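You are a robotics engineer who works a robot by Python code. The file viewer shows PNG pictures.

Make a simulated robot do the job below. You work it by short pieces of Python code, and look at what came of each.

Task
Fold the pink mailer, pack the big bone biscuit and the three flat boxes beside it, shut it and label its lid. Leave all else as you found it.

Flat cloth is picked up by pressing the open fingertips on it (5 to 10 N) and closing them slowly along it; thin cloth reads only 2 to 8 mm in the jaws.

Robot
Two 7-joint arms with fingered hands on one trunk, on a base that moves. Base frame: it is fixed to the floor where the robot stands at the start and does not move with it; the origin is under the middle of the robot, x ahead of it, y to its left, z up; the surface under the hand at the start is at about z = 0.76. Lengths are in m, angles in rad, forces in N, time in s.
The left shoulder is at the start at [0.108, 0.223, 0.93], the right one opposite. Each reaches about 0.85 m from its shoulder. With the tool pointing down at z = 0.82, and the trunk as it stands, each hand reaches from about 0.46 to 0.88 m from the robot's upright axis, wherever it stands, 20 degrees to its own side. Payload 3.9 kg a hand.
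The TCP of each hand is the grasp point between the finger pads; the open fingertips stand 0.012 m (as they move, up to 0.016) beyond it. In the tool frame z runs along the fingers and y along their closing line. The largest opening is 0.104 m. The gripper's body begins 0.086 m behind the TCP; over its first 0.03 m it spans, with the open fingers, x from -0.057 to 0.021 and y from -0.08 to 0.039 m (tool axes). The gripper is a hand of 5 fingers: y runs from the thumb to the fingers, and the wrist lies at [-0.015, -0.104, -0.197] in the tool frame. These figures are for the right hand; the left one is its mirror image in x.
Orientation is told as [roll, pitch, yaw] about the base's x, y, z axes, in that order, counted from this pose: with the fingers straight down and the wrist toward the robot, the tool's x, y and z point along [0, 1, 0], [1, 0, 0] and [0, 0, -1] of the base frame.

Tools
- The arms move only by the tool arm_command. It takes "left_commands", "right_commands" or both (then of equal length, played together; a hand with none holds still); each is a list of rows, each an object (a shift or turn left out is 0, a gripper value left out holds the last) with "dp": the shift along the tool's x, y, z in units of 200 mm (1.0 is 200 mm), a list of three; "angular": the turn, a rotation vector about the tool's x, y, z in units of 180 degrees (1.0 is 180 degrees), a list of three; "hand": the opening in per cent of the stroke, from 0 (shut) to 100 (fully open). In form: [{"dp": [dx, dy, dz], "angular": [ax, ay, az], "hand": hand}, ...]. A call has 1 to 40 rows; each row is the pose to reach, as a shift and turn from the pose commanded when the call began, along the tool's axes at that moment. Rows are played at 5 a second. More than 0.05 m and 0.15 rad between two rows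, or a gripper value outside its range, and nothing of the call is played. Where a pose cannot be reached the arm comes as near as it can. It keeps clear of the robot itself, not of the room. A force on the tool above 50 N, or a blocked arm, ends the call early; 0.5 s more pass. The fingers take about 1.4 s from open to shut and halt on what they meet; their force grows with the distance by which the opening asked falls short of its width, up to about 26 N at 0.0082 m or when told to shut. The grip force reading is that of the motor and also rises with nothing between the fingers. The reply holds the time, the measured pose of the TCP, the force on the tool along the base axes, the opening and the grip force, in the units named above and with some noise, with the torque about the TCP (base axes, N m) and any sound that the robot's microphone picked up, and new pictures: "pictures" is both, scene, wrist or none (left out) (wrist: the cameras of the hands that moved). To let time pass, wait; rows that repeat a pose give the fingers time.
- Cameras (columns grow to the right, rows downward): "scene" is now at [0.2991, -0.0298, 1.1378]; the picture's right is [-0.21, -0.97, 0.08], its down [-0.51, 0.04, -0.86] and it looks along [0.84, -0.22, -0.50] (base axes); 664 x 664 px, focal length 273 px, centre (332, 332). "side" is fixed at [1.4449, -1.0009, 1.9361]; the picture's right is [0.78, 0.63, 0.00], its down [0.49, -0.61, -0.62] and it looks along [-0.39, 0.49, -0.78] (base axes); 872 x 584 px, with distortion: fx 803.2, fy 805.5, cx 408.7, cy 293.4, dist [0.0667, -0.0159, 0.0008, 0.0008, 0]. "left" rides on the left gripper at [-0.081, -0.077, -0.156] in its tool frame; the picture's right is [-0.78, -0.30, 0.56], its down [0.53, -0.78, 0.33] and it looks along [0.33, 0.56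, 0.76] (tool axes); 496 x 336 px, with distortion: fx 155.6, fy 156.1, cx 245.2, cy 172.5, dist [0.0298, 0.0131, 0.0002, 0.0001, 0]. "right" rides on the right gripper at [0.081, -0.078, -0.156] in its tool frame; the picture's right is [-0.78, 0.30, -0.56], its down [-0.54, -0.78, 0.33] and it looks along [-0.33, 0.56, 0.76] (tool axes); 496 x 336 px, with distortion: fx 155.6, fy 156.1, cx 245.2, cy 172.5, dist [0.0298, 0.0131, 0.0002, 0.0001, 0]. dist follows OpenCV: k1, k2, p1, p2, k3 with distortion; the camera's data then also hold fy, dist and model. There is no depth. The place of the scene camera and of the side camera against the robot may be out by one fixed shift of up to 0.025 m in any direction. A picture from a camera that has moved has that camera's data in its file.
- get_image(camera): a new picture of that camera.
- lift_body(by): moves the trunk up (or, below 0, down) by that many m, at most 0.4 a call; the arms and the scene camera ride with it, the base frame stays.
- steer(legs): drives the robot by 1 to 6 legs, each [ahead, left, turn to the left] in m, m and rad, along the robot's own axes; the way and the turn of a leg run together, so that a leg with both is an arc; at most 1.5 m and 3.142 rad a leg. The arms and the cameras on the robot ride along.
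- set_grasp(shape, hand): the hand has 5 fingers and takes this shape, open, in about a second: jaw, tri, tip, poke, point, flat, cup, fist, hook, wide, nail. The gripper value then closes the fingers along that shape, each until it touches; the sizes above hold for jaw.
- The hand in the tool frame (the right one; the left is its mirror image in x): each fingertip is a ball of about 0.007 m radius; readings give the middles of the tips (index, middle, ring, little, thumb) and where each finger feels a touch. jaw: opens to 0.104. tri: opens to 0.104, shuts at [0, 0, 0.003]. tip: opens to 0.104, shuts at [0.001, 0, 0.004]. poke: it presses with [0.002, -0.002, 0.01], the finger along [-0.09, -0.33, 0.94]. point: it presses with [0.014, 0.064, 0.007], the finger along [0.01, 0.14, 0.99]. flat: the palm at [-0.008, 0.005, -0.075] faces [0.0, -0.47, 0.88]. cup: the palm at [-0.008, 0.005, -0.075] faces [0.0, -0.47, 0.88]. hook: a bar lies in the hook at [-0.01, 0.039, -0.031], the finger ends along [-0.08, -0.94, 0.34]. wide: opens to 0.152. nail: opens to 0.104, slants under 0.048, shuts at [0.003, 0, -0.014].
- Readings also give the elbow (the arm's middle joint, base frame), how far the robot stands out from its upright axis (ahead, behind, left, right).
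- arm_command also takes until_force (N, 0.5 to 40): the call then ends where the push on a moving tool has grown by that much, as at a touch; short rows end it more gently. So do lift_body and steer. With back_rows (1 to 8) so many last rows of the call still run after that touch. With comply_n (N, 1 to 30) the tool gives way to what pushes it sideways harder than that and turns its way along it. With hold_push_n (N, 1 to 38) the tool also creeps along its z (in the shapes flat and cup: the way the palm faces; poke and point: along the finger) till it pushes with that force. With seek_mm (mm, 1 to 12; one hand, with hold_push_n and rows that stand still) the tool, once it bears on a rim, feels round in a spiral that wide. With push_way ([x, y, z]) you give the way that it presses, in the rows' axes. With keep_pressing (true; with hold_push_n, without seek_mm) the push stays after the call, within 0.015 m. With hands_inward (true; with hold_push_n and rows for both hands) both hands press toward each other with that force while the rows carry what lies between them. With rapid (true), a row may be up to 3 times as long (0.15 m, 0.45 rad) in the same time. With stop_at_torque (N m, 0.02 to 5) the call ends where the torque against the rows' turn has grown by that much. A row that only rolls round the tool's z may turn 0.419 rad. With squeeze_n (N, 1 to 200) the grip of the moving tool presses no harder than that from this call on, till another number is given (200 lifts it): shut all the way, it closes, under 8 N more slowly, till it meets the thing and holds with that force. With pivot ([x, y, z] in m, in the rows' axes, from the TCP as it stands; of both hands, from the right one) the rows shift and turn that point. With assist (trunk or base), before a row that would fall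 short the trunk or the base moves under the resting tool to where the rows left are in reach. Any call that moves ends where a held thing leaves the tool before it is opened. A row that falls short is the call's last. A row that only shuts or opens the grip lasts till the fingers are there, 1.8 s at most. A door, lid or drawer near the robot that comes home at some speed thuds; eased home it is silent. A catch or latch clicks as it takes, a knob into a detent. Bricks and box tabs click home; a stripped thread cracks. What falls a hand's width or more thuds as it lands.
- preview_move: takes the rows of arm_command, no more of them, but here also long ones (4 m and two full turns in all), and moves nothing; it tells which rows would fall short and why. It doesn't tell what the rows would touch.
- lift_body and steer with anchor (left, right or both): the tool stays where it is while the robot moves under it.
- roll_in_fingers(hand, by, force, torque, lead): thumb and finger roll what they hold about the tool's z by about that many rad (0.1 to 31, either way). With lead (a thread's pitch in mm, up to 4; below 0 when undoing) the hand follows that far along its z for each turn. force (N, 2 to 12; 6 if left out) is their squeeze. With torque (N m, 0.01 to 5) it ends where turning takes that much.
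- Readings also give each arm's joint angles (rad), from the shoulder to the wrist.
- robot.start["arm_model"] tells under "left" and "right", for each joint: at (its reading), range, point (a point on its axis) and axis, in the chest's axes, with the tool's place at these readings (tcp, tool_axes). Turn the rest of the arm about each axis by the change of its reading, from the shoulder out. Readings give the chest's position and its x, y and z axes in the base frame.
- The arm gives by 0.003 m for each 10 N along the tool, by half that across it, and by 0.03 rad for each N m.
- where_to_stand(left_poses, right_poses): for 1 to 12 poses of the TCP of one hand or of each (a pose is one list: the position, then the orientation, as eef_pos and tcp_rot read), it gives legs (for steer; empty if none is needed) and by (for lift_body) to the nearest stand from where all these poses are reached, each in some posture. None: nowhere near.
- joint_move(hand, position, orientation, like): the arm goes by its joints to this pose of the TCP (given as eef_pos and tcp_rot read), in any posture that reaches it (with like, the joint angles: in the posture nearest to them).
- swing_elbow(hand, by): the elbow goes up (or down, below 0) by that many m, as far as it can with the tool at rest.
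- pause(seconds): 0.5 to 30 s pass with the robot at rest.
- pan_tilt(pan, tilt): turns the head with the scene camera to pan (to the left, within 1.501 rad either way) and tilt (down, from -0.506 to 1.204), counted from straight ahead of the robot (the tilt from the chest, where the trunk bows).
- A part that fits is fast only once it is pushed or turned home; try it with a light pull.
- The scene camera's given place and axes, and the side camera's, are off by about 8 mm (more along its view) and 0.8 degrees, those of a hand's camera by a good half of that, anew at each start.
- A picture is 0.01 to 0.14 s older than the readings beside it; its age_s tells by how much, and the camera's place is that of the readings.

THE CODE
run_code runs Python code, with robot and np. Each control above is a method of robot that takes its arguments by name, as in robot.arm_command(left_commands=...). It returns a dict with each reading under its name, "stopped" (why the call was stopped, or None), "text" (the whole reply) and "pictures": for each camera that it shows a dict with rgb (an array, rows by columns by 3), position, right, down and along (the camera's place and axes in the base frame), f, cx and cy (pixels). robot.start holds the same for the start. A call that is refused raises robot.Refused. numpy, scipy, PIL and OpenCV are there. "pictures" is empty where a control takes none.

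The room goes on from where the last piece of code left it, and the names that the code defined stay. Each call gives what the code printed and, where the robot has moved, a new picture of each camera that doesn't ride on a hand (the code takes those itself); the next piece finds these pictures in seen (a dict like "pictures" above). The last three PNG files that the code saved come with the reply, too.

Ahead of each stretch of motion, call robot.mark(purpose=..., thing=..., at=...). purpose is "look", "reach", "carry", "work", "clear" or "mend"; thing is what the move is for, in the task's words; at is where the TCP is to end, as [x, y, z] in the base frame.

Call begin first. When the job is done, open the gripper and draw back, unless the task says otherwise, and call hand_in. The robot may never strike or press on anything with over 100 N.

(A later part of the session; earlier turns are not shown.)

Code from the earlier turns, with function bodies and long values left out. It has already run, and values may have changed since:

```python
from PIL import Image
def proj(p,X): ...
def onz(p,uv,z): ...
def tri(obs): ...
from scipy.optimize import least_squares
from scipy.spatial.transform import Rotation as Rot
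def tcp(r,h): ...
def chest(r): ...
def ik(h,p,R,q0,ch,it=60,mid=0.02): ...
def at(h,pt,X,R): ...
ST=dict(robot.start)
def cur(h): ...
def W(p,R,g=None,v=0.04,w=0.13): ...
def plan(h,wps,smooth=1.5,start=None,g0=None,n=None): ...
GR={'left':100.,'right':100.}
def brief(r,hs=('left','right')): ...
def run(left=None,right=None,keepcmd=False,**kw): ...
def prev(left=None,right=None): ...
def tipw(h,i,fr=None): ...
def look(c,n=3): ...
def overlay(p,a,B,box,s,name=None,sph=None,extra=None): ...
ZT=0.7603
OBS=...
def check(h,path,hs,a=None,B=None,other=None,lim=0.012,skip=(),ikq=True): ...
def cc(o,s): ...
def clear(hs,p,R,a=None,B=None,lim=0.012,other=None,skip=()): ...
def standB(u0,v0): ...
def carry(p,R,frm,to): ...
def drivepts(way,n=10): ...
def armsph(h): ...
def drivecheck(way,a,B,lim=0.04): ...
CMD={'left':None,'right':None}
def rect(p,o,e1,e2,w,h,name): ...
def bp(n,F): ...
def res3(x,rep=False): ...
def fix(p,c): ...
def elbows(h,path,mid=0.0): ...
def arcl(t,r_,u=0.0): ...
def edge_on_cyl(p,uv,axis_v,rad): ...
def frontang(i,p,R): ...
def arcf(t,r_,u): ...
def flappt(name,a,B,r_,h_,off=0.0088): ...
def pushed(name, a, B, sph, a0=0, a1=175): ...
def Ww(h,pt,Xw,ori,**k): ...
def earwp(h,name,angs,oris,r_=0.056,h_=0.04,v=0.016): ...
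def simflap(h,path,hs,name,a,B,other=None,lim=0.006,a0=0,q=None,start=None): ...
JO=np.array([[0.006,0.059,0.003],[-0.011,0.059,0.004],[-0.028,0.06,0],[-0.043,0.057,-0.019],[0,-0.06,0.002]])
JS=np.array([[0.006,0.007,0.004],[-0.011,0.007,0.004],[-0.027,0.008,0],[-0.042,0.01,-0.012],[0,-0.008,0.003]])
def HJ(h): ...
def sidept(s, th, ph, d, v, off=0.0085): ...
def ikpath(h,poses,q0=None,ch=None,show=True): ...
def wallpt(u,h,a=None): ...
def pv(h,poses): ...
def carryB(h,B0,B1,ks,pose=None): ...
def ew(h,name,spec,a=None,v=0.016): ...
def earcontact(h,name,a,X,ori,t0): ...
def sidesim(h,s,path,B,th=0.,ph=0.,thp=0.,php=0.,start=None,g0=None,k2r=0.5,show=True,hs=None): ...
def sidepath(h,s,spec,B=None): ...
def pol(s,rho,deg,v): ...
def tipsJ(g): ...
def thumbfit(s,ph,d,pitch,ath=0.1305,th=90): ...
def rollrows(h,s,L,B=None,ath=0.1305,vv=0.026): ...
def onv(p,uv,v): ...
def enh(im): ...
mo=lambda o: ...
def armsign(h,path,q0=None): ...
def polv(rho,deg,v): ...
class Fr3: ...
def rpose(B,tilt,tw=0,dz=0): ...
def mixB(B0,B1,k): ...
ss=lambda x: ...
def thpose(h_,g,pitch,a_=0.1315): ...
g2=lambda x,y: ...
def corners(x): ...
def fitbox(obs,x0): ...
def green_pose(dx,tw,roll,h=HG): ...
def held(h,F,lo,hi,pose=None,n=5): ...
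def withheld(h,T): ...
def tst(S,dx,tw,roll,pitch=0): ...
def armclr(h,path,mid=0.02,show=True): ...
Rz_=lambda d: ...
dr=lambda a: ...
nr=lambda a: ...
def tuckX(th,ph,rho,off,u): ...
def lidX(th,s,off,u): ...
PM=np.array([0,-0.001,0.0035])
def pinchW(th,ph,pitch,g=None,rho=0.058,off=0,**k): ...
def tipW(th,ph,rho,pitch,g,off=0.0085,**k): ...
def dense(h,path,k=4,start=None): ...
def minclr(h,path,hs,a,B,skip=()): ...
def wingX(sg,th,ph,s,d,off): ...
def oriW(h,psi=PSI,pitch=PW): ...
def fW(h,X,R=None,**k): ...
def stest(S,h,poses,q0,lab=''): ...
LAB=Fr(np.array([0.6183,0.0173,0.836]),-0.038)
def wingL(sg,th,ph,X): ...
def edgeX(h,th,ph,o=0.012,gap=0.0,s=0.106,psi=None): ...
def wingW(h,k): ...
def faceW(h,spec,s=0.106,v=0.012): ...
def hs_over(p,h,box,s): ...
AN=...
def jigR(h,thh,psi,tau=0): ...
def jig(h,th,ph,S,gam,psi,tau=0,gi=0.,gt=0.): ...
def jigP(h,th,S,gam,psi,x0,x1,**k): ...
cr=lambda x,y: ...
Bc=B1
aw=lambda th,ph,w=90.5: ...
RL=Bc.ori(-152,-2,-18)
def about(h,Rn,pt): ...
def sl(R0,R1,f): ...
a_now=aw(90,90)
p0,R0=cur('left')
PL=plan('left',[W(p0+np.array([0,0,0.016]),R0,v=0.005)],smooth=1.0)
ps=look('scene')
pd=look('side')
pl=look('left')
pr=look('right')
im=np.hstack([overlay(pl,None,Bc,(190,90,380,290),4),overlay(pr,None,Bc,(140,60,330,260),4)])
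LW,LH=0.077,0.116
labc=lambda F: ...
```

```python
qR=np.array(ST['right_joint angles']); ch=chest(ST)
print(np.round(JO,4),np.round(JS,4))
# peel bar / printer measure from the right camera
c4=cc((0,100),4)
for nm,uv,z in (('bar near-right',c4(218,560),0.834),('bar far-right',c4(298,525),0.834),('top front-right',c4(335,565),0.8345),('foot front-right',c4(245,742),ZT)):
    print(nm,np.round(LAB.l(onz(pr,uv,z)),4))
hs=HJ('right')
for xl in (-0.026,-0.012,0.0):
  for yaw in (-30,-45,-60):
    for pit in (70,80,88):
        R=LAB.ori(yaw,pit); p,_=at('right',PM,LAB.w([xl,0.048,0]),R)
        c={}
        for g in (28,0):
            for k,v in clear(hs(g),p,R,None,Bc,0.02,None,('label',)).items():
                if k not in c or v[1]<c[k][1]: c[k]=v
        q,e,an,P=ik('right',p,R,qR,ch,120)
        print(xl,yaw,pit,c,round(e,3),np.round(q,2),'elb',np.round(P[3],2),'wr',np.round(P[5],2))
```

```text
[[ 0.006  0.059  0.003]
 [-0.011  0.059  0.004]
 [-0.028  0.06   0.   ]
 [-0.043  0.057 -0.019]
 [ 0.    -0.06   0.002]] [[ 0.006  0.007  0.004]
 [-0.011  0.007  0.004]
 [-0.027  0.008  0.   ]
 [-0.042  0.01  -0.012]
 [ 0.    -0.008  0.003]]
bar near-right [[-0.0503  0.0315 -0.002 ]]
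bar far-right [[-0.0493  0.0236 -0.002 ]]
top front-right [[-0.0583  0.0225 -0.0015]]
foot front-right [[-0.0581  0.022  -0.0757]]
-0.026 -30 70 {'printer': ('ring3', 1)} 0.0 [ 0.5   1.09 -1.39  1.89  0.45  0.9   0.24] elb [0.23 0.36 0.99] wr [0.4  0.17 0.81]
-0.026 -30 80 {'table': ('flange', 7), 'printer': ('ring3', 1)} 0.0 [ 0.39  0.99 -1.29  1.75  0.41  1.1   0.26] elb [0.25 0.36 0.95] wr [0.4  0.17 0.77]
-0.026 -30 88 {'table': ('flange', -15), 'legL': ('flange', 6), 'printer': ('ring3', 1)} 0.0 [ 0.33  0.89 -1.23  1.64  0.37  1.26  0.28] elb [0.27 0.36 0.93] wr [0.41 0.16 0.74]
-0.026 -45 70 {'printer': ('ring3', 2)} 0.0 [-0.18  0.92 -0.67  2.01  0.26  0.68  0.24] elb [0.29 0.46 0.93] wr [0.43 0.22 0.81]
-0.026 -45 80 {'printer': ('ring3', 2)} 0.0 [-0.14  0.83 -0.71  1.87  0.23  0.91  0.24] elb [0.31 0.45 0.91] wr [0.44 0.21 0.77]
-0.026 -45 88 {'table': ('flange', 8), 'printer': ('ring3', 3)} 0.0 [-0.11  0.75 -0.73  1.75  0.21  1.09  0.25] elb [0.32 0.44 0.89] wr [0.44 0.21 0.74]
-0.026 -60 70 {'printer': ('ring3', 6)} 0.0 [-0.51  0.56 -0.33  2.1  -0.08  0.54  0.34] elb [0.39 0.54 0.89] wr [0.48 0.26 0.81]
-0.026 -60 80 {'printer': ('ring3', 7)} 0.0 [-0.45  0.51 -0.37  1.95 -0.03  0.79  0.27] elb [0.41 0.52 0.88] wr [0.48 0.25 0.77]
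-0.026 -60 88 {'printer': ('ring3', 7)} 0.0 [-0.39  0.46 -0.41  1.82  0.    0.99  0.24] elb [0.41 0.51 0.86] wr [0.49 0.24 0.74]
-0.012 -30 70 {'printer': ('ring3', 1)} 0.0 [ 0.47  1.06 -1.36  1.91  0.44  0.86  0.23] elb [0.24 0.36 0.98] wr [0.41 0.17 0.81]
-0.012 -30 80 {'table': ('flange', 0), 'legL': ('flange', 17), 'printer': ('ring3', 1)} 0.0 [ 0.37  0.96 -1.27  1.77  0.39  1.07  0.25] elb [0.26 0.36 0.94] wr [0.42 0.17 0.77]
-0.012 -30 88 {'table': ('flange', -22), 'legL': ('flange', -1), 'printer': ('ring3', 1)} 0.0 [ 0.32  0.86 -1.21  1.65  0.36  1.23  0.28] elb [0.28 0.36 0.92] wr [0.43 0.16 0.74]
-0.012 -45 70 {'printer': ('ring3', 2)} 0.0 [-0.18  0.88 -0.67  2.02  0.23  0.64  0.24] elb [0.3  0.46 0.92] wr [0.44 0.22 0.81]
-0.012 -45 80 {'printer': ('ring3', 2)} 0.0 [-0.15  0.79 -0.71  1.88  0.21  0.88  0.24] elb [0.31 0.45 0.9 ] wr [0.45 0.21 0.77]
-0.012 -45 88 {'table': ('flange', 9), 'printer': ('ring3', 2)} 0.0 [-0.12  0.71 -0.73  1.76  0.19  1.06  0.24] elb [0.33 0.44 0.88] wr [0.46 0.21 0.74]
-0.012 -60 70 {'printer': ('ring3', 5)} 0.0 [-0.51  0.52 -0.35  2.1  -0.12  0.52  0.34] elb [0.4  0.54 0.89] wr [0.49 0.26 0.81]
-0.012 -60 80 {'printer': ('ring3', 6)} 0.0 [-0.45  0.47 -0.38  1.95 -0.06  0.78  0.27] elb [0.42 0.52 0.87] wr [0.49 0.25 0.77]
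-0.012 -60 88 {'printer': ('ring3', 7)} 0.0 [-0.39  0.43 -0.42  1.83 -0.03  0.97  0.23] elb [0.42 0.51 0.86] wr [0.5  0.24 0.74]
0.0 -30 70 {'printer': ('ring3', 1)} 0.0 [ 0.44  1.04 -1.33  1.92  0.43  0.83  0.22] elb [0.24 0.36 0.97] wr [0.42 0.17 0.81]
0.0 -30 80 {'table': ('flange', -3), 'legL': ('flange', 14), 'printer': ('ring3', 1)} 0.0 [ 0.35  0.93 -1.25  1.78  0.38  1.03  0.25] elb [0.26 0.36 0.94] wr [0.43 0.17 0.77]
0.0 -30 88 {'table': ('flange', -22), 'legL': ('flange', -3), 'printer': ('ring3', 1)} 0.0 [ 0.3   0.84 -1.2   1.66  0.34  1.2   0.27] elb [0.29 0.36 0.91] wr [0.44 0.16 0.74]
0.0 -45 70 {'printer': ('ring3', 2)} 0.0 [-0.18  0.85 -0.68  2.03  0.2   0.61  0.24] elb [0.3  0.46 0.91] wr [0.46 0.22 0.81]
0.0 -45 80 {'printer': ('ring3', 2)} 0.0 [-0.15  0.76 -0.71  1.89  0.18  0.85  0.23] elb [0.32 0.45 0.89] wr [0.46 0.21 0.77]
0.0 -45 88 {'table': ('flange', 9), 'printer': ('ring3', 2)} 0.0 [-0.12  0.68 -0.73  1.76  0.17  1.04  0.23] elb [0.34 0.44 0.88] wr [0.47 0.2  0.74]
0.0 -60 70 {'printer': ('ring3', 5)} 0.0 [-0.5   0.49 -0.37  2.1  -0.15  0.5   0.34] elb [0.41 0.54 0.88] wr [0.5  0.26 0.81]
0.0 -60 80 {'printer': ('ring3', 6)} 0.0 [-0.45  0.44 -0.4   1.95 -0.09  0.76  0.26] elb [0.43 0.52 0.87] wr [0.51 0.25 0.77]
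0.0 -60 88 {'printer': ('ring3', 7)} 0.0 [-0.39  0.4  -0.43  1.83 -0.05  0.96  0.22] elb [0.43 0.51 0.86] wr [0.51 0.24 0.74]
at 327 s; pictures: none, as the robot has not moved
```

```python
RP=LAB.ori(-45,82); XP=LAB.w([-0.006,0.0475,0.0]); pP,_=at('right',PM,XP,RP)
pre=pP-0.04*RP[:,2]; pre[2]=pP[2]+0.002
R0=cur('right')[1]; p0=cur('right')[0]
wr=[W([0.505,0.0,0.885],sl(R0,RP,0.4),70,v=0.04),W([0.535,0.085,0.862],sl(R0,RP,0.85),40,v=0.04),W(pre,RP,26,v=0.025)]
PR=plan('right',wr,smooth=2,g0=100)
check('right',PR,HJ('right'),AN,Bc,lim=0.015)
print(clear(HJ('right')(100),p0,R0,AN,Bc,0.03))
PL=plan('left',[fW('left',np.array([0.045,-0.05,0.115]),RL,v=0.01)],smooth=1.5)
full=PR+plan('right',[W(pP,RP,26,v=0.02)],start=(pre,RP),g0=26,smooth=1)
r=prev(PL,full)
```

```text
right 10 {'label': ('mid3', 15)}
    right 11 rows, end q [-0.2   0.87 -0.72  1.88  0.27  1.01  0.18] elbow [0.3  0.46 0.92]
{}
14 rows: every row is in reach
left fingertips at the last pose, as now bent (base frame): [[0.651, -0.288, 0.874], [0.728, -0.292, 0.927], [0.737, -0.306, 0.927], [0.744, -0.316, 0.927], [0.679, -0.278, 0.903]]
right fingertips at the last pose, as now bent (base frame): [[0.628, 0.072, 0.897], [0.564, 0.104, 0.836], [0.55, 0.098, 0.835], [0.538, 0.093, 0.835], [0.609, 0.097, 0.869]]
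at 327 s; pictures: scene, side
```

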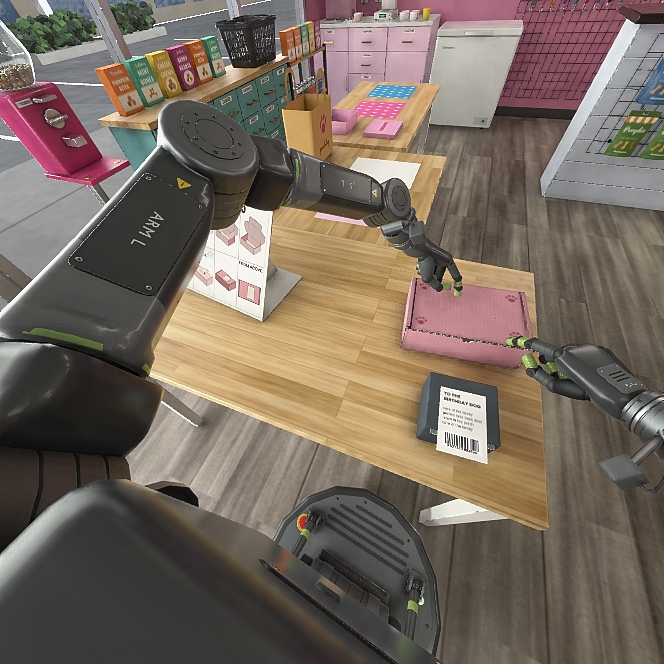

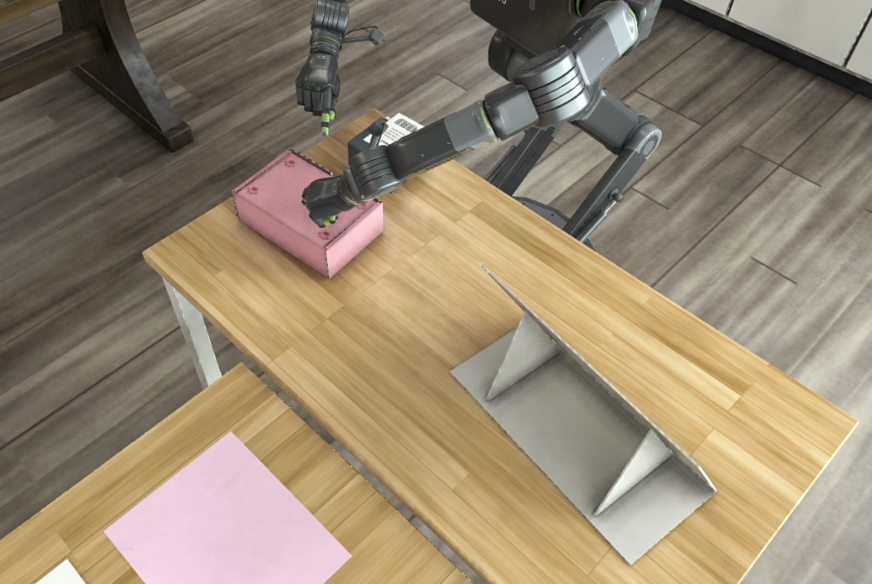

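```python
robot.mark(purpose='reach',thing='label',at=pP.tolist())
r=robot.set_grasp(shape='jaw',hand='right'); brief(r,['right']); GR['right']=100
r=run(PL,PR,keepcmd=True)
ps=look('scene'); pd=look('side'); pl=look('left'); pr=look('right')
overlay(ps,None,Bc,(400,350,580,520),6,'a.png',extra=[labc(LAB)])
overlay(pr,None,Bc,(130,60,400,270),4,'b.png',extra=[labc(LAB)])
print(tipw('right',0,LAB),tipw('right',1,LAB),tipw('right',4,LAB), np.round(tcp(ST,'right')[0]-CMD['right'][0],4))
```

```text
t 327.8 stopped: None
  right [ 0.5134 -0.0821  0.8679] [-0.003 -0.473 -1.033] F [-0.7, 0.2, 0.4] M [0.0, -0.01, -0.01] gap 0.0914 0.0 q [ 0.69  1.04 -0.93  2.11  0.81 -0.5   0.31]
t 331.1 stopped: None
  left [ 0.7129 -0.2693  0.8745] [-0.31   0.06  -2.662] F [0.3, 0.2, -0.8] M [0.01, 0.02, -0.04] gap 0.096 0.1 q [ 1.8   0.38 -2.24  1.   -0.42  0.8   2.46]
  right [0.5845 0.0978 0.8356] [-0.033 -1.431 -0.787] F [0.3, 0.1, 0.8] M [-0.02, 0.0, -0.03] gap 0.0273 0.1 q [-0.2   0.88 -0.73  1.88  0.26  1.01  0.18]
  | left joints allow a turn about the tool's z of: [0.524, -0.349]
  | right joints allow a turn about the tool's z of: [1.571, -2.793]
[-0.0274  0.0787  0.02  ] [-0.0394  0.0669  0.0199] [-0.0364  0.0792 -0.0229] [-0.0004  0.0013 -0.0039]
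at 331 s; pictures: scene, side, a.png, b.png
```

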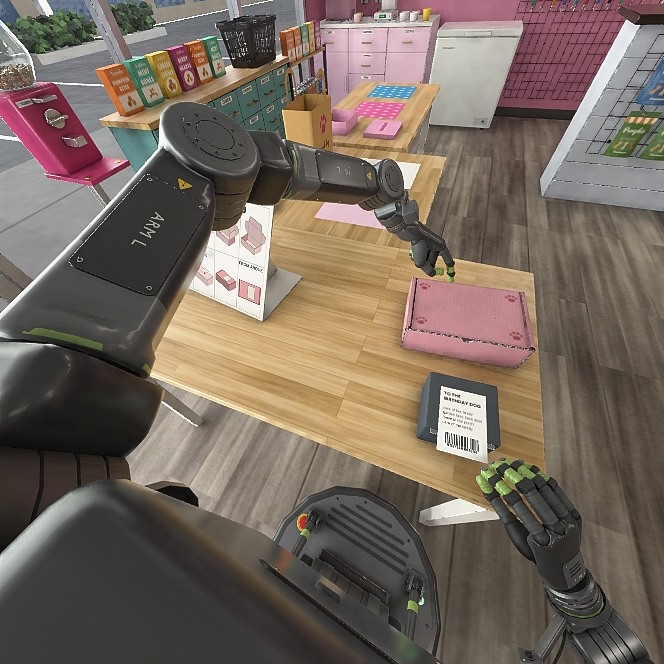

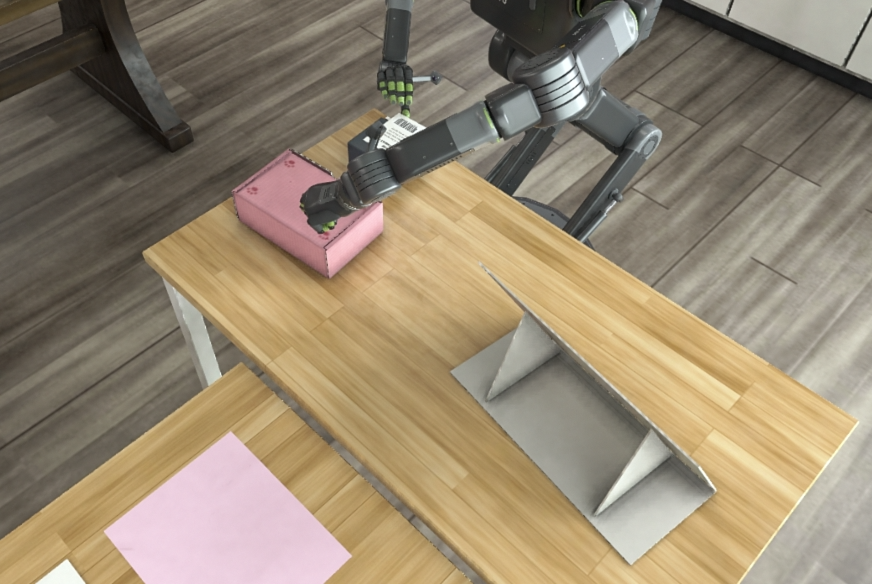

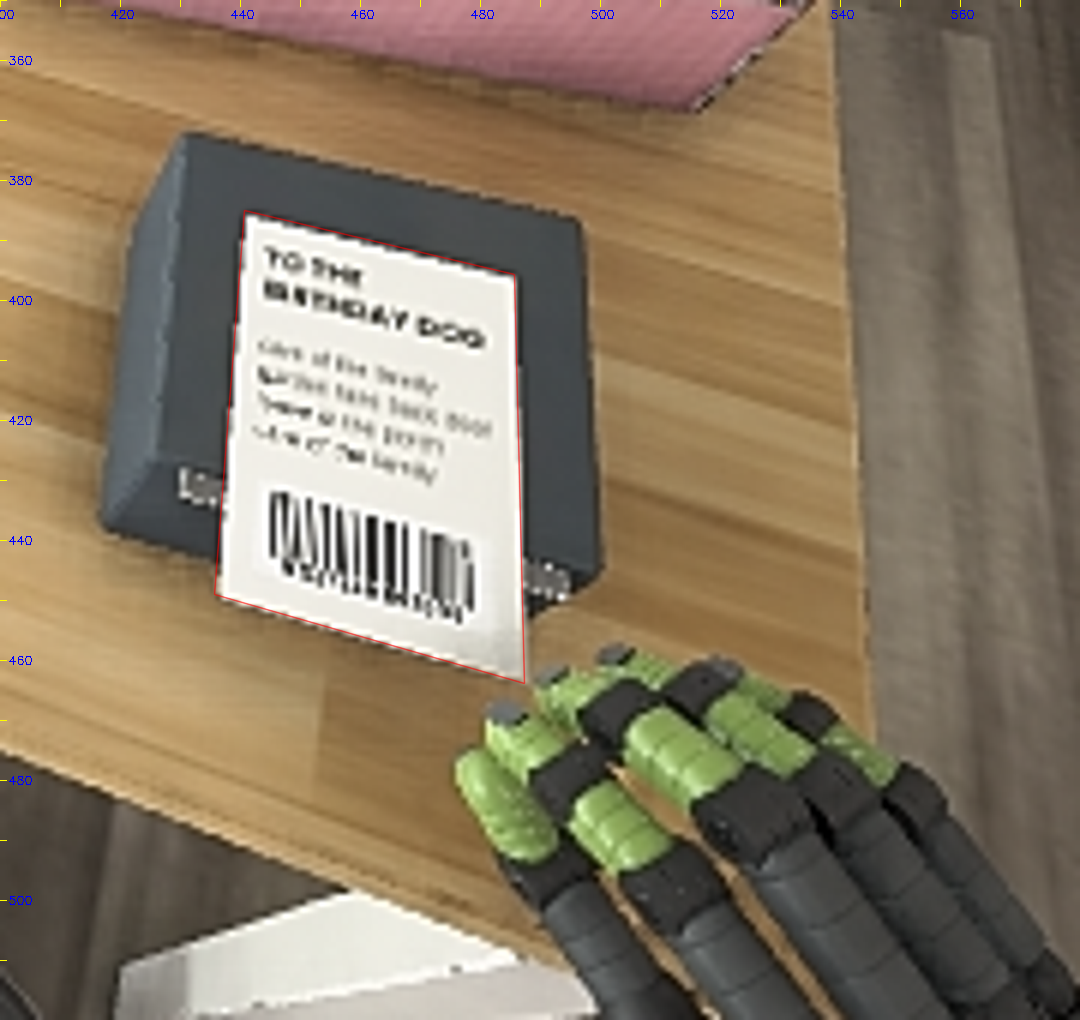

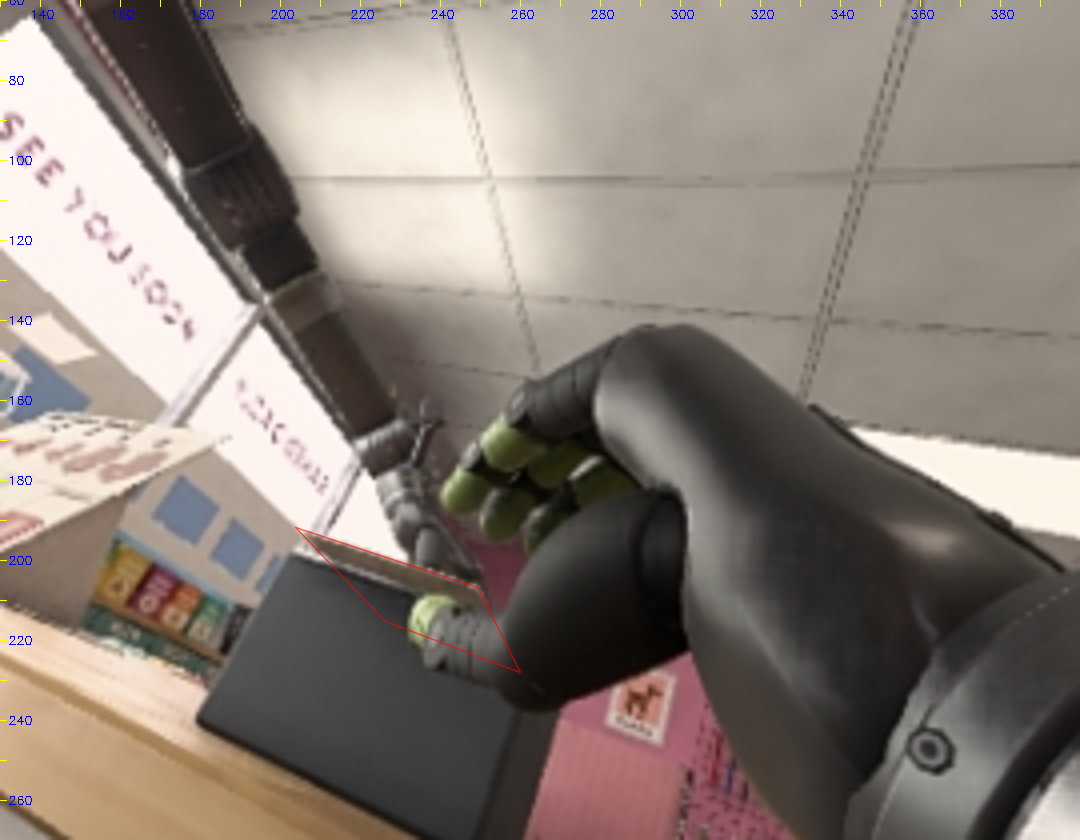

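```python
pP2=pP+np.array([0,-0.003,0.0028])
PR=plan('right',[W(pP2,RP,22,v=0.012)],smooth=1.0)
check('right',PR,HJ('right'),AN,Bc,lim=0.006)
robot.mark(purpose='reach',thing='label',at=pP2.tolist())
r=run(None,PR,keepcmd=True)
print(tipw('right',0,LAB),tipw('right',1,LAB),tipw('right',4,LAB))
mid=(tipw('right',0,LAB)[2]+tipw('right',4,LAB)[2])/2; print('mid',mid)
if abs(mid)<0.0035 and r['stopped'] is None:
    r=run(None,[(pP2,RP,0)],keepcmd=True,squeeze_n=14)
    print(tipw('right',0,LAB),tipw('right',1,LAB),tipw('right',2,LAB),tipw('right',4,LAB))
ps=look('scene'); pr=look('right')
overlay(ps,None,Bc,(400,350,580,520),6,'a.png',extra=[labc(LAB)])
overlay(pr,None,Bc,(130,100,340,270),5,'b.png',extra=[labc(LAB)])
```

```text
right 2 {'label': ('th3', 6)}
    right 3 {'label': ('th3', 5)}
    right 4 {'label': ('th3', 5)}
    right 5 rows, end q [-0.1   0.79 -0.77  1.86  0.26  0.91  0.19] elbow [0.31 0.44 0.9 ]
t 332.6 stopped: None
  right [0.613  0.0653 0.8366] [-0.031 -1.429 -0.789] F [0.2, 0.6, 0.2] M [0.0, 0.03, -0.01] gap 0.0229 0.1 q [-0.11  0.78 -0.76  1.85  0.24  0.92  0.2 ]
  | right joints allow a turn about the tool's z of: [1.396, -2.967]
[0.0019 0.0475 0.0182] [-0.0105  0.035   0.0181] [-0.0067  0.0478 -0.0178]
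mid 0.00020000000000000052
t 334.1 stopped: None
  right [0.6129 0.0653 0.8368] [-0.039 -1.431 -0.78 ] F [0.3, -0.2, 0.0] M [-0.05, 0.04, -0.03] gap 0.0 14.6 q [-0.11  0.78 -0.76  1.85  0.24  0.92  0.2 ]
  | left_mean force: [0.06, 0.07, -0.31]
  | right_mean force: [0.05, -0.13, 0.11]
  | right_touch: [[0.0053, -0.0007, 0.0045], [-0.0106, -0.0018, 0.0042], [-0.0279, -0.0006, 0.0016], -, [-0.0001, -0.0022, 0.0023]]
  | right joints allow a turn about the tool's z of: [1.396, -2.967]
[0.0005 0.0493 0.0035] [-0.0125  0.0374  0.0056] [-0.0252  0.0269  0.0049] [-0.0057  0.0462 -0.0065]
at 334 s; pictures: scene, side, a.png, b.png
```

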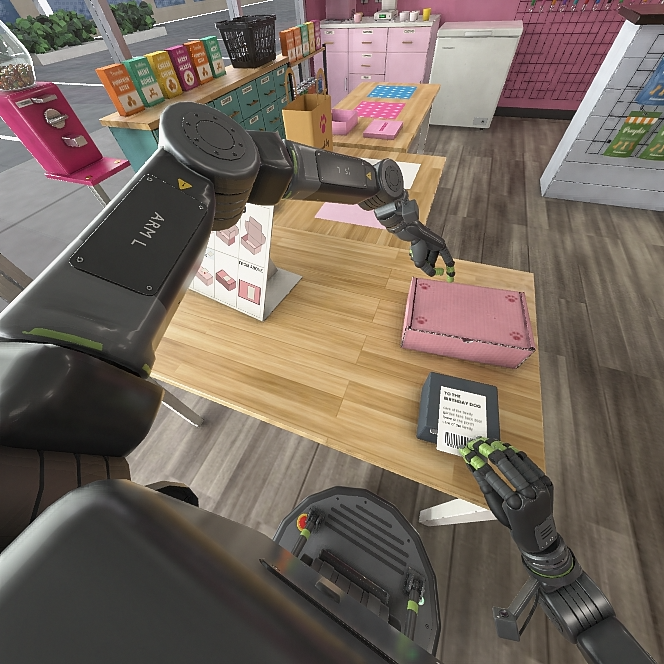

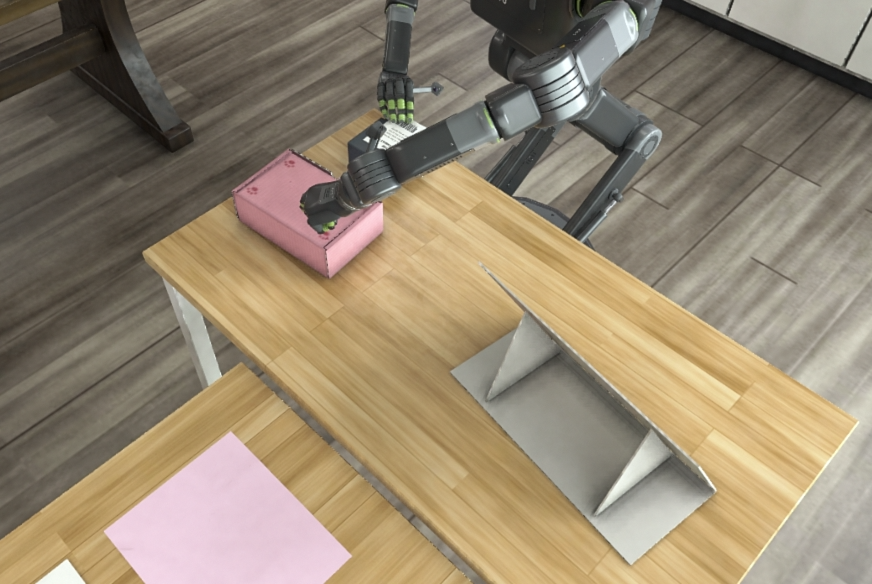

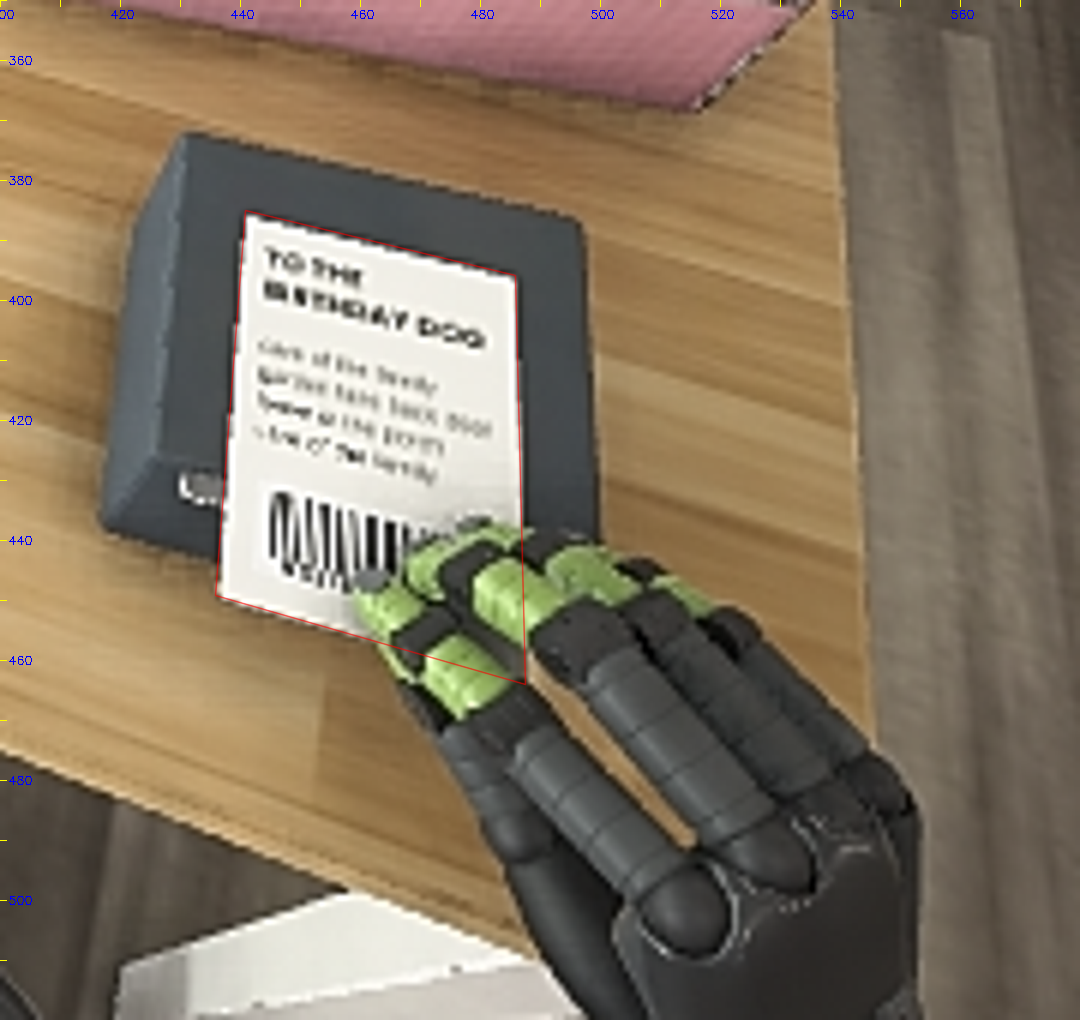

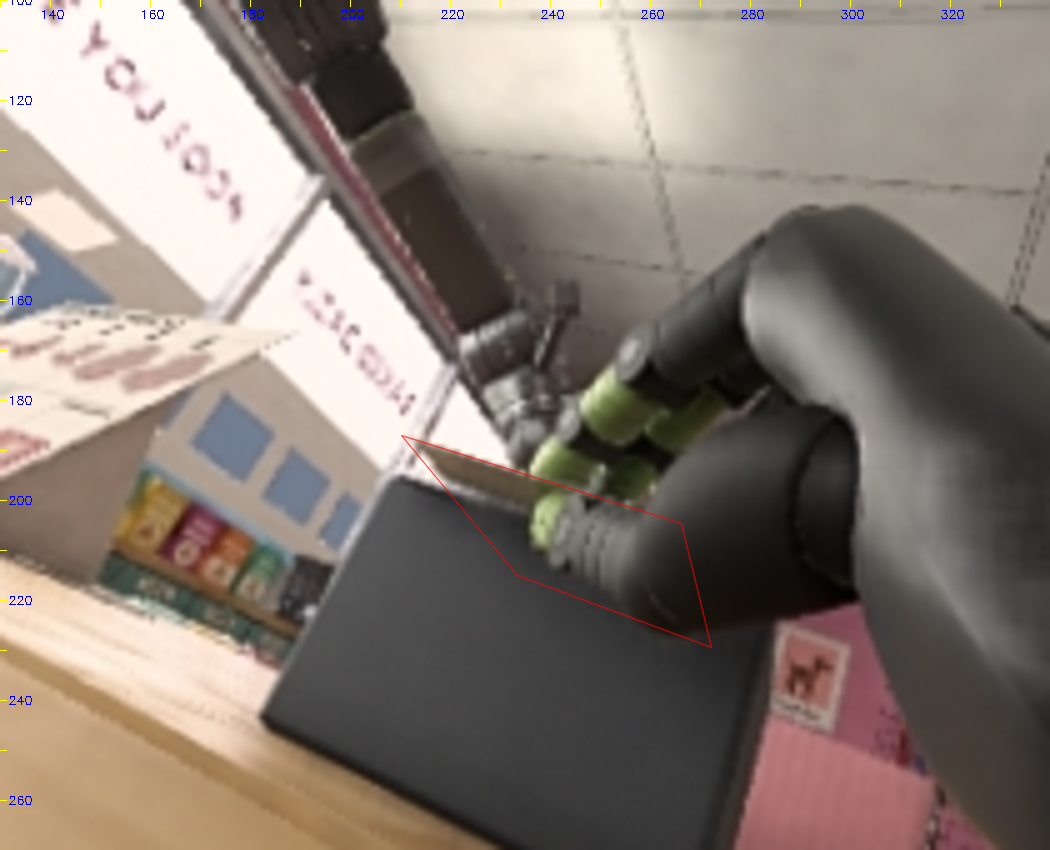

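```python
pG,RG=cur('right')
def rotabout(p,R,c,ax,deg):
    Q=Rot.from_rotvec(np.array(ax)*np.radians(deg)).as_matrix(); return c+Q@(p-c),Q@R
far=LAB.w([0,-0.058,0]); ex=LAB.R[:,0]
w1=rotabout(pG,RG,far,ex,8); w2=rotabout(pG,RG,far,ex,16)
PR=plan('right',[W(*w1,v=0.005),W(w2[0]+[0,0.001,0.004],w2[1],v=0.005),W(w2[0]+[0,0.001,0.022],w2[1],v=0.006)],smooth=1.0)
print(np.round(PR[-1][0]-pG,4),len(PR))
r=prev(None,PR)
if 'every row is in reach' in r['text']:
    robot.mark(purpose='work',thing='label: peel it off the dispenser',at=PR[-1][0].tolist())
    r=run(None,PR,keepcmd=True,until_force=8)
    ps=look('scene'); pd=look('side'); pr=look('right'); pl=look('left')
    overlay(ps,None,Bc,(400,330,580,500),6,'a.png',extra=[labc(LAB)])
    overlay(pr,None,Bc,(130,100,340,270),5,'b.png',extra=[labc(LAB)])
    overlay(pl,None,Bc,(300,40,496,260),5,'c.png',extra=[labc(LAB)])
```

```text
[-0.0002 -0.0042  0.0507] 11
11 rows: every row is in reach
right fingertips at the last pose, as now bent (base frame): [[0.619, 0.061, 0.892], [0.606, 0.05, 0.89], [0.592, 0.041, 0.887], [0.572, 0.04, 0.887], [0.613, 0.062, 0.881]]
t 336.8 stopped: None
  right [0.6111 0.0612 0.8878] [ 0.525 -1.188 -1.329] F [-0.2, 0.6, 0.3] M [0.01, 0.03, 0.01] gap 0.0 14.5 q [-0.19  0.92 -0.64  2.19  0.44  0.51  0.25]
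  | right_touch: [[0.0061, -0.0002, 0.0034], [-0.0101, -0.0018, 0.0022], [-0.0267, -0.003, 0.0002], -, [-0.0002, -0.0009, 0.0029]]
  | right joints allow a turn about the tool's z of: [1.047, -2.967]
at 337 s; pictures: scene, side, a.png, b.png, c.png
```

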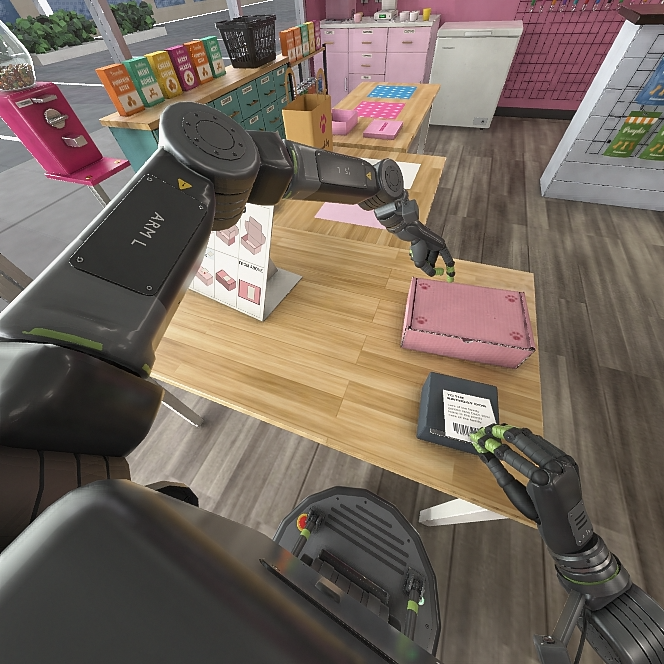

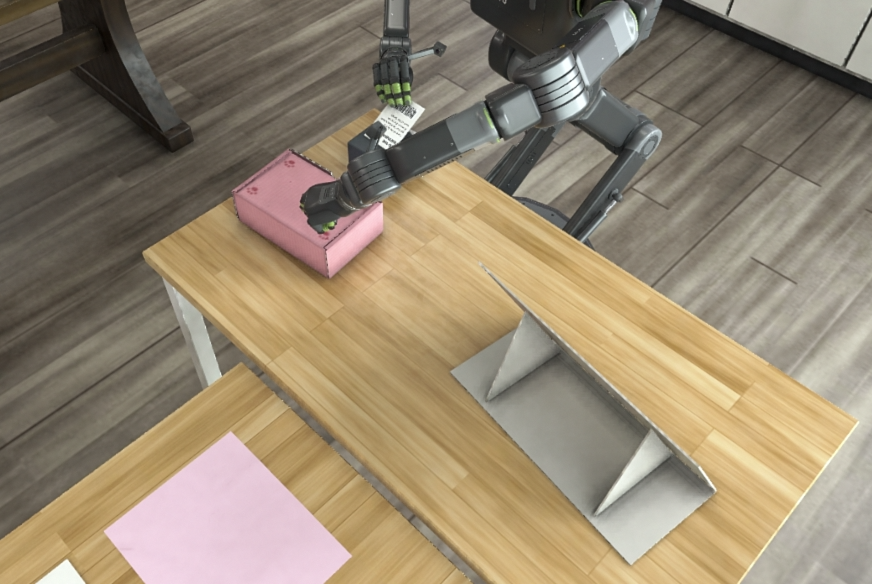

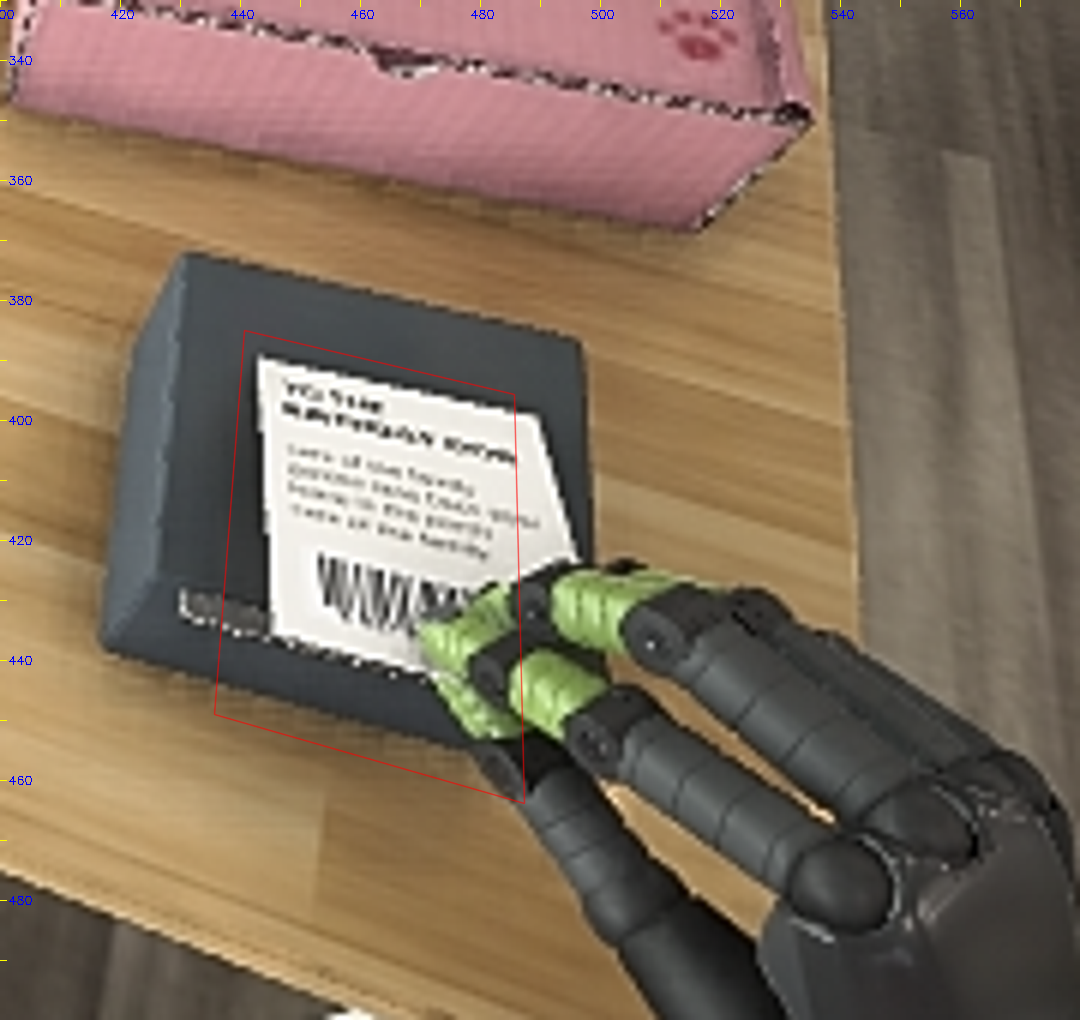

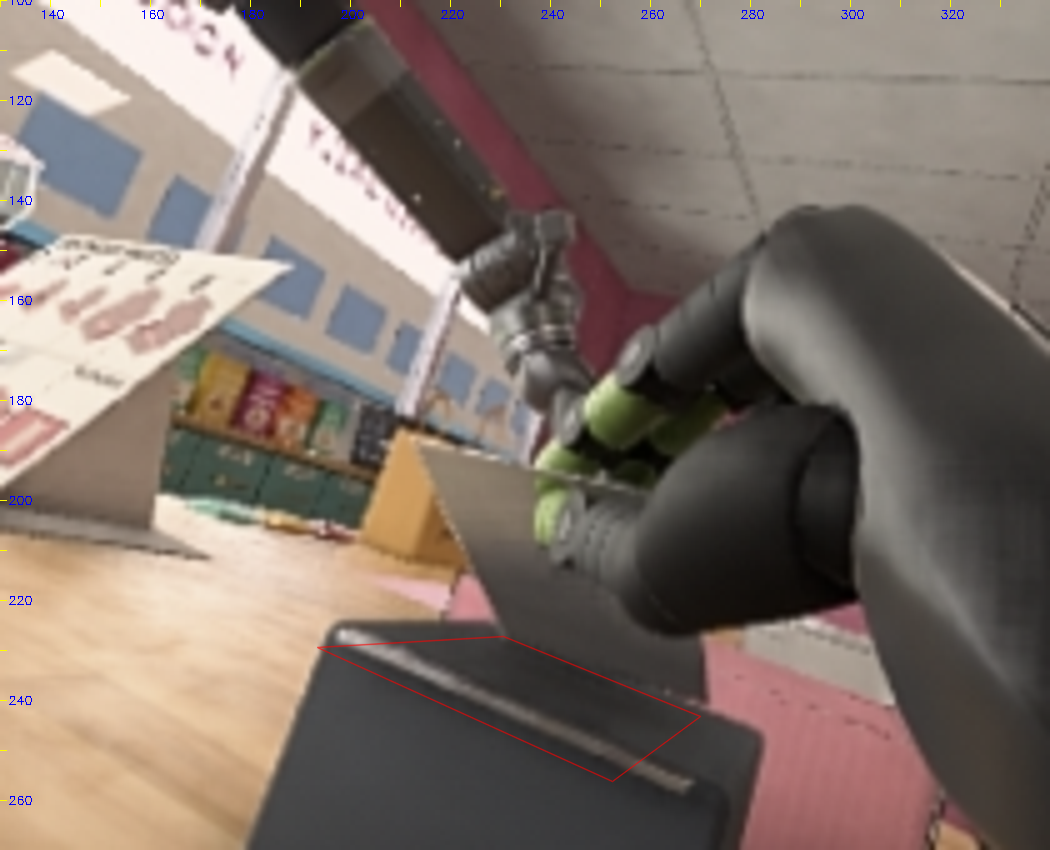

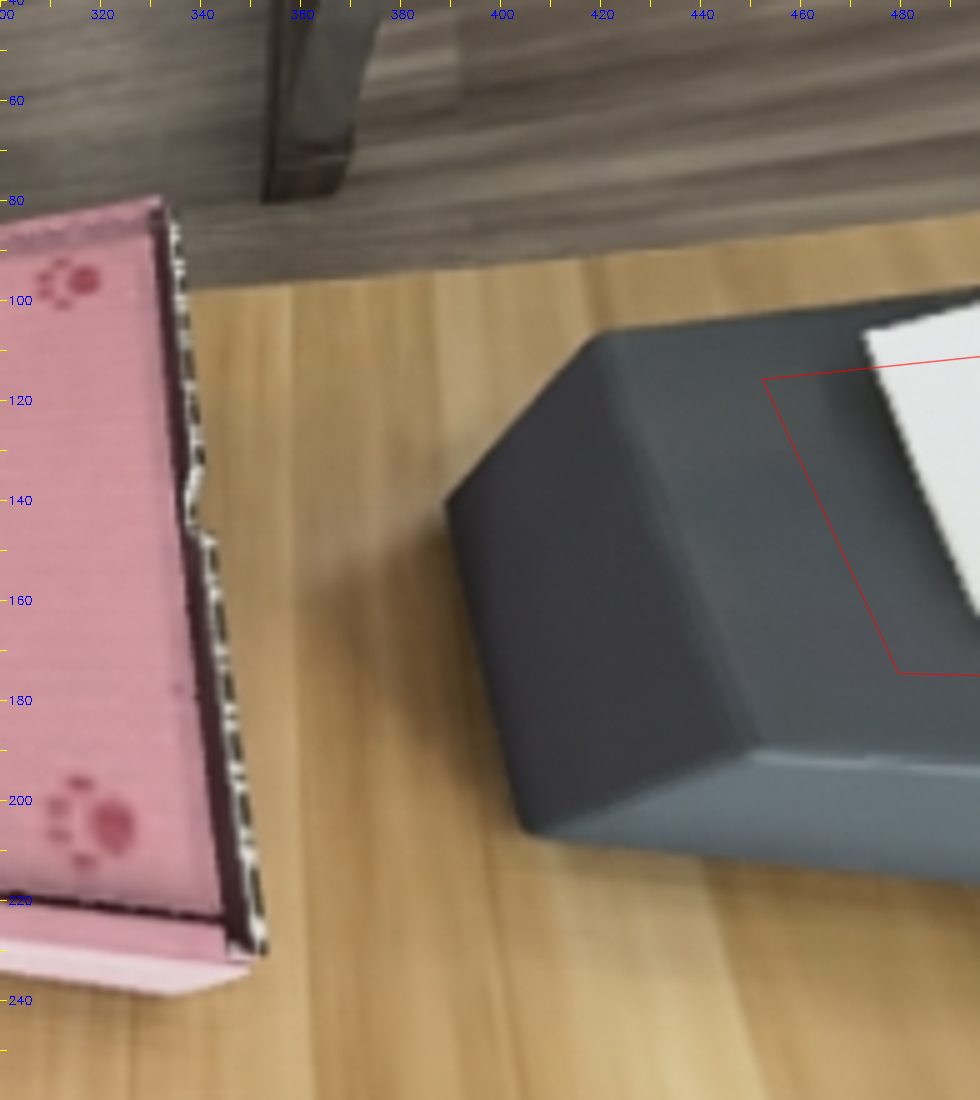

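```python
c6=cc((400,330),6); cr5=cc((130,100),5); cl5=cc((300,40),5)
Cn={'FL':[LW/2,-LH/2,0],'FR':[-LW/2,-LH/2,0],'NL':[LW/2,LH/2,0],'NR':[-LW/2,LH/2,0]}
obs=[(ps,'FL',c6(258,354)),(ps,'FR',c6(540,416)),(ps,'NL',c6(274,634)),(pl,'FR',cl5(865,333)),(pr,'FR',cr5(706,703)),(pr,'NL',cr5(415,446))]
print('FR',np.round(LAB.l(tri([(ps,c6(540,416)),(pl,cl5(865,333)),(pr,cr5(706,703))])[0] if isinstance(tri([(ps,c6(540,416)),(pl,cl5(865,333)),(pr,cr5(706,703))]),tuple) else tri([(ps,c6(540,416)),(pl,cl5(865,333)),(pr,cr5(706,703))])),4))
def fitlab(obs,c0,R0,pinch=None):
    def f(x):
        R=Rot.from_rotvec(x[3:]).as_matrix()@R0; c=c0+x[:3]
        r=[proj(p,c+R@np.array(Cn[k]))[0]-uv for p,k,uv in obs]; r=list(np.ravel(r))
        if pinch is not None: r.append(((pinch-c)@R[:,2])*500)
        return r
    s=least_squares(f,np.zeros(6),x_scale=[.001]*3+[.01]*3); R=Rot.from_rotvec(s.x[3:]).as_matrix()@R0
    print('res',np.round(s.fun,1)); return c0+s.x[:3],R
pm,Rm=tcp(ST,'right'); pin=pm+Rm@PM
cL,RLb=fitlab(obs,LAB.c+[0,0,0.03],LAB.R,pin)
print(np.round(LAB.l(cL),4),np.round(Rot.from_matrix(LAB.R.T@RLb).as_euler('xyz',degrees=True),1),'pinch in label',np.round((pin-cL)@RLb,4))
poly=lambda c,R:np.array([c+R@np.array(Cn[k]) for k in ('FL','FR','NR','NL','FL')])
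for k in Cn: print(k,np.round(cL+RLb@np.array(Cn[k]),4))
overlay(ps,None,Bc,(420,370,520,460),10,'a.png',extra=[poly(cL,RLb)])
overlay(pr,None,Bc,(195,170,300,260),10,'b.png',extra=[poly(cL,RLb)])
overlay(pd,None,Bc,(360,80,450,170),10,'c.png',extra=[poly(cL,RLb)])
```

```text
FR [-0.0416 -0.0482  0.0072]
res [ 0.3 -0.   0.1  0.3 -0.2  1.3 -1.3  0.   1.6 -0.2 -2.  -2.3 -0.2]
[-0.0021  0.003   0.0308] [26.3  3.2 -0.9] pinch in label [-0.0061  0.0429 -0.0005]
FL [ 0.6506 -0.0335  0.839 ]
FR [ 0.5738 -0.0294  0.8433]
NL [0.6589 0.0701 0.8904]
NR [0.5822 0.0742 0.8946]
at 337 s; pictures: a.png, b.png, c.png
```

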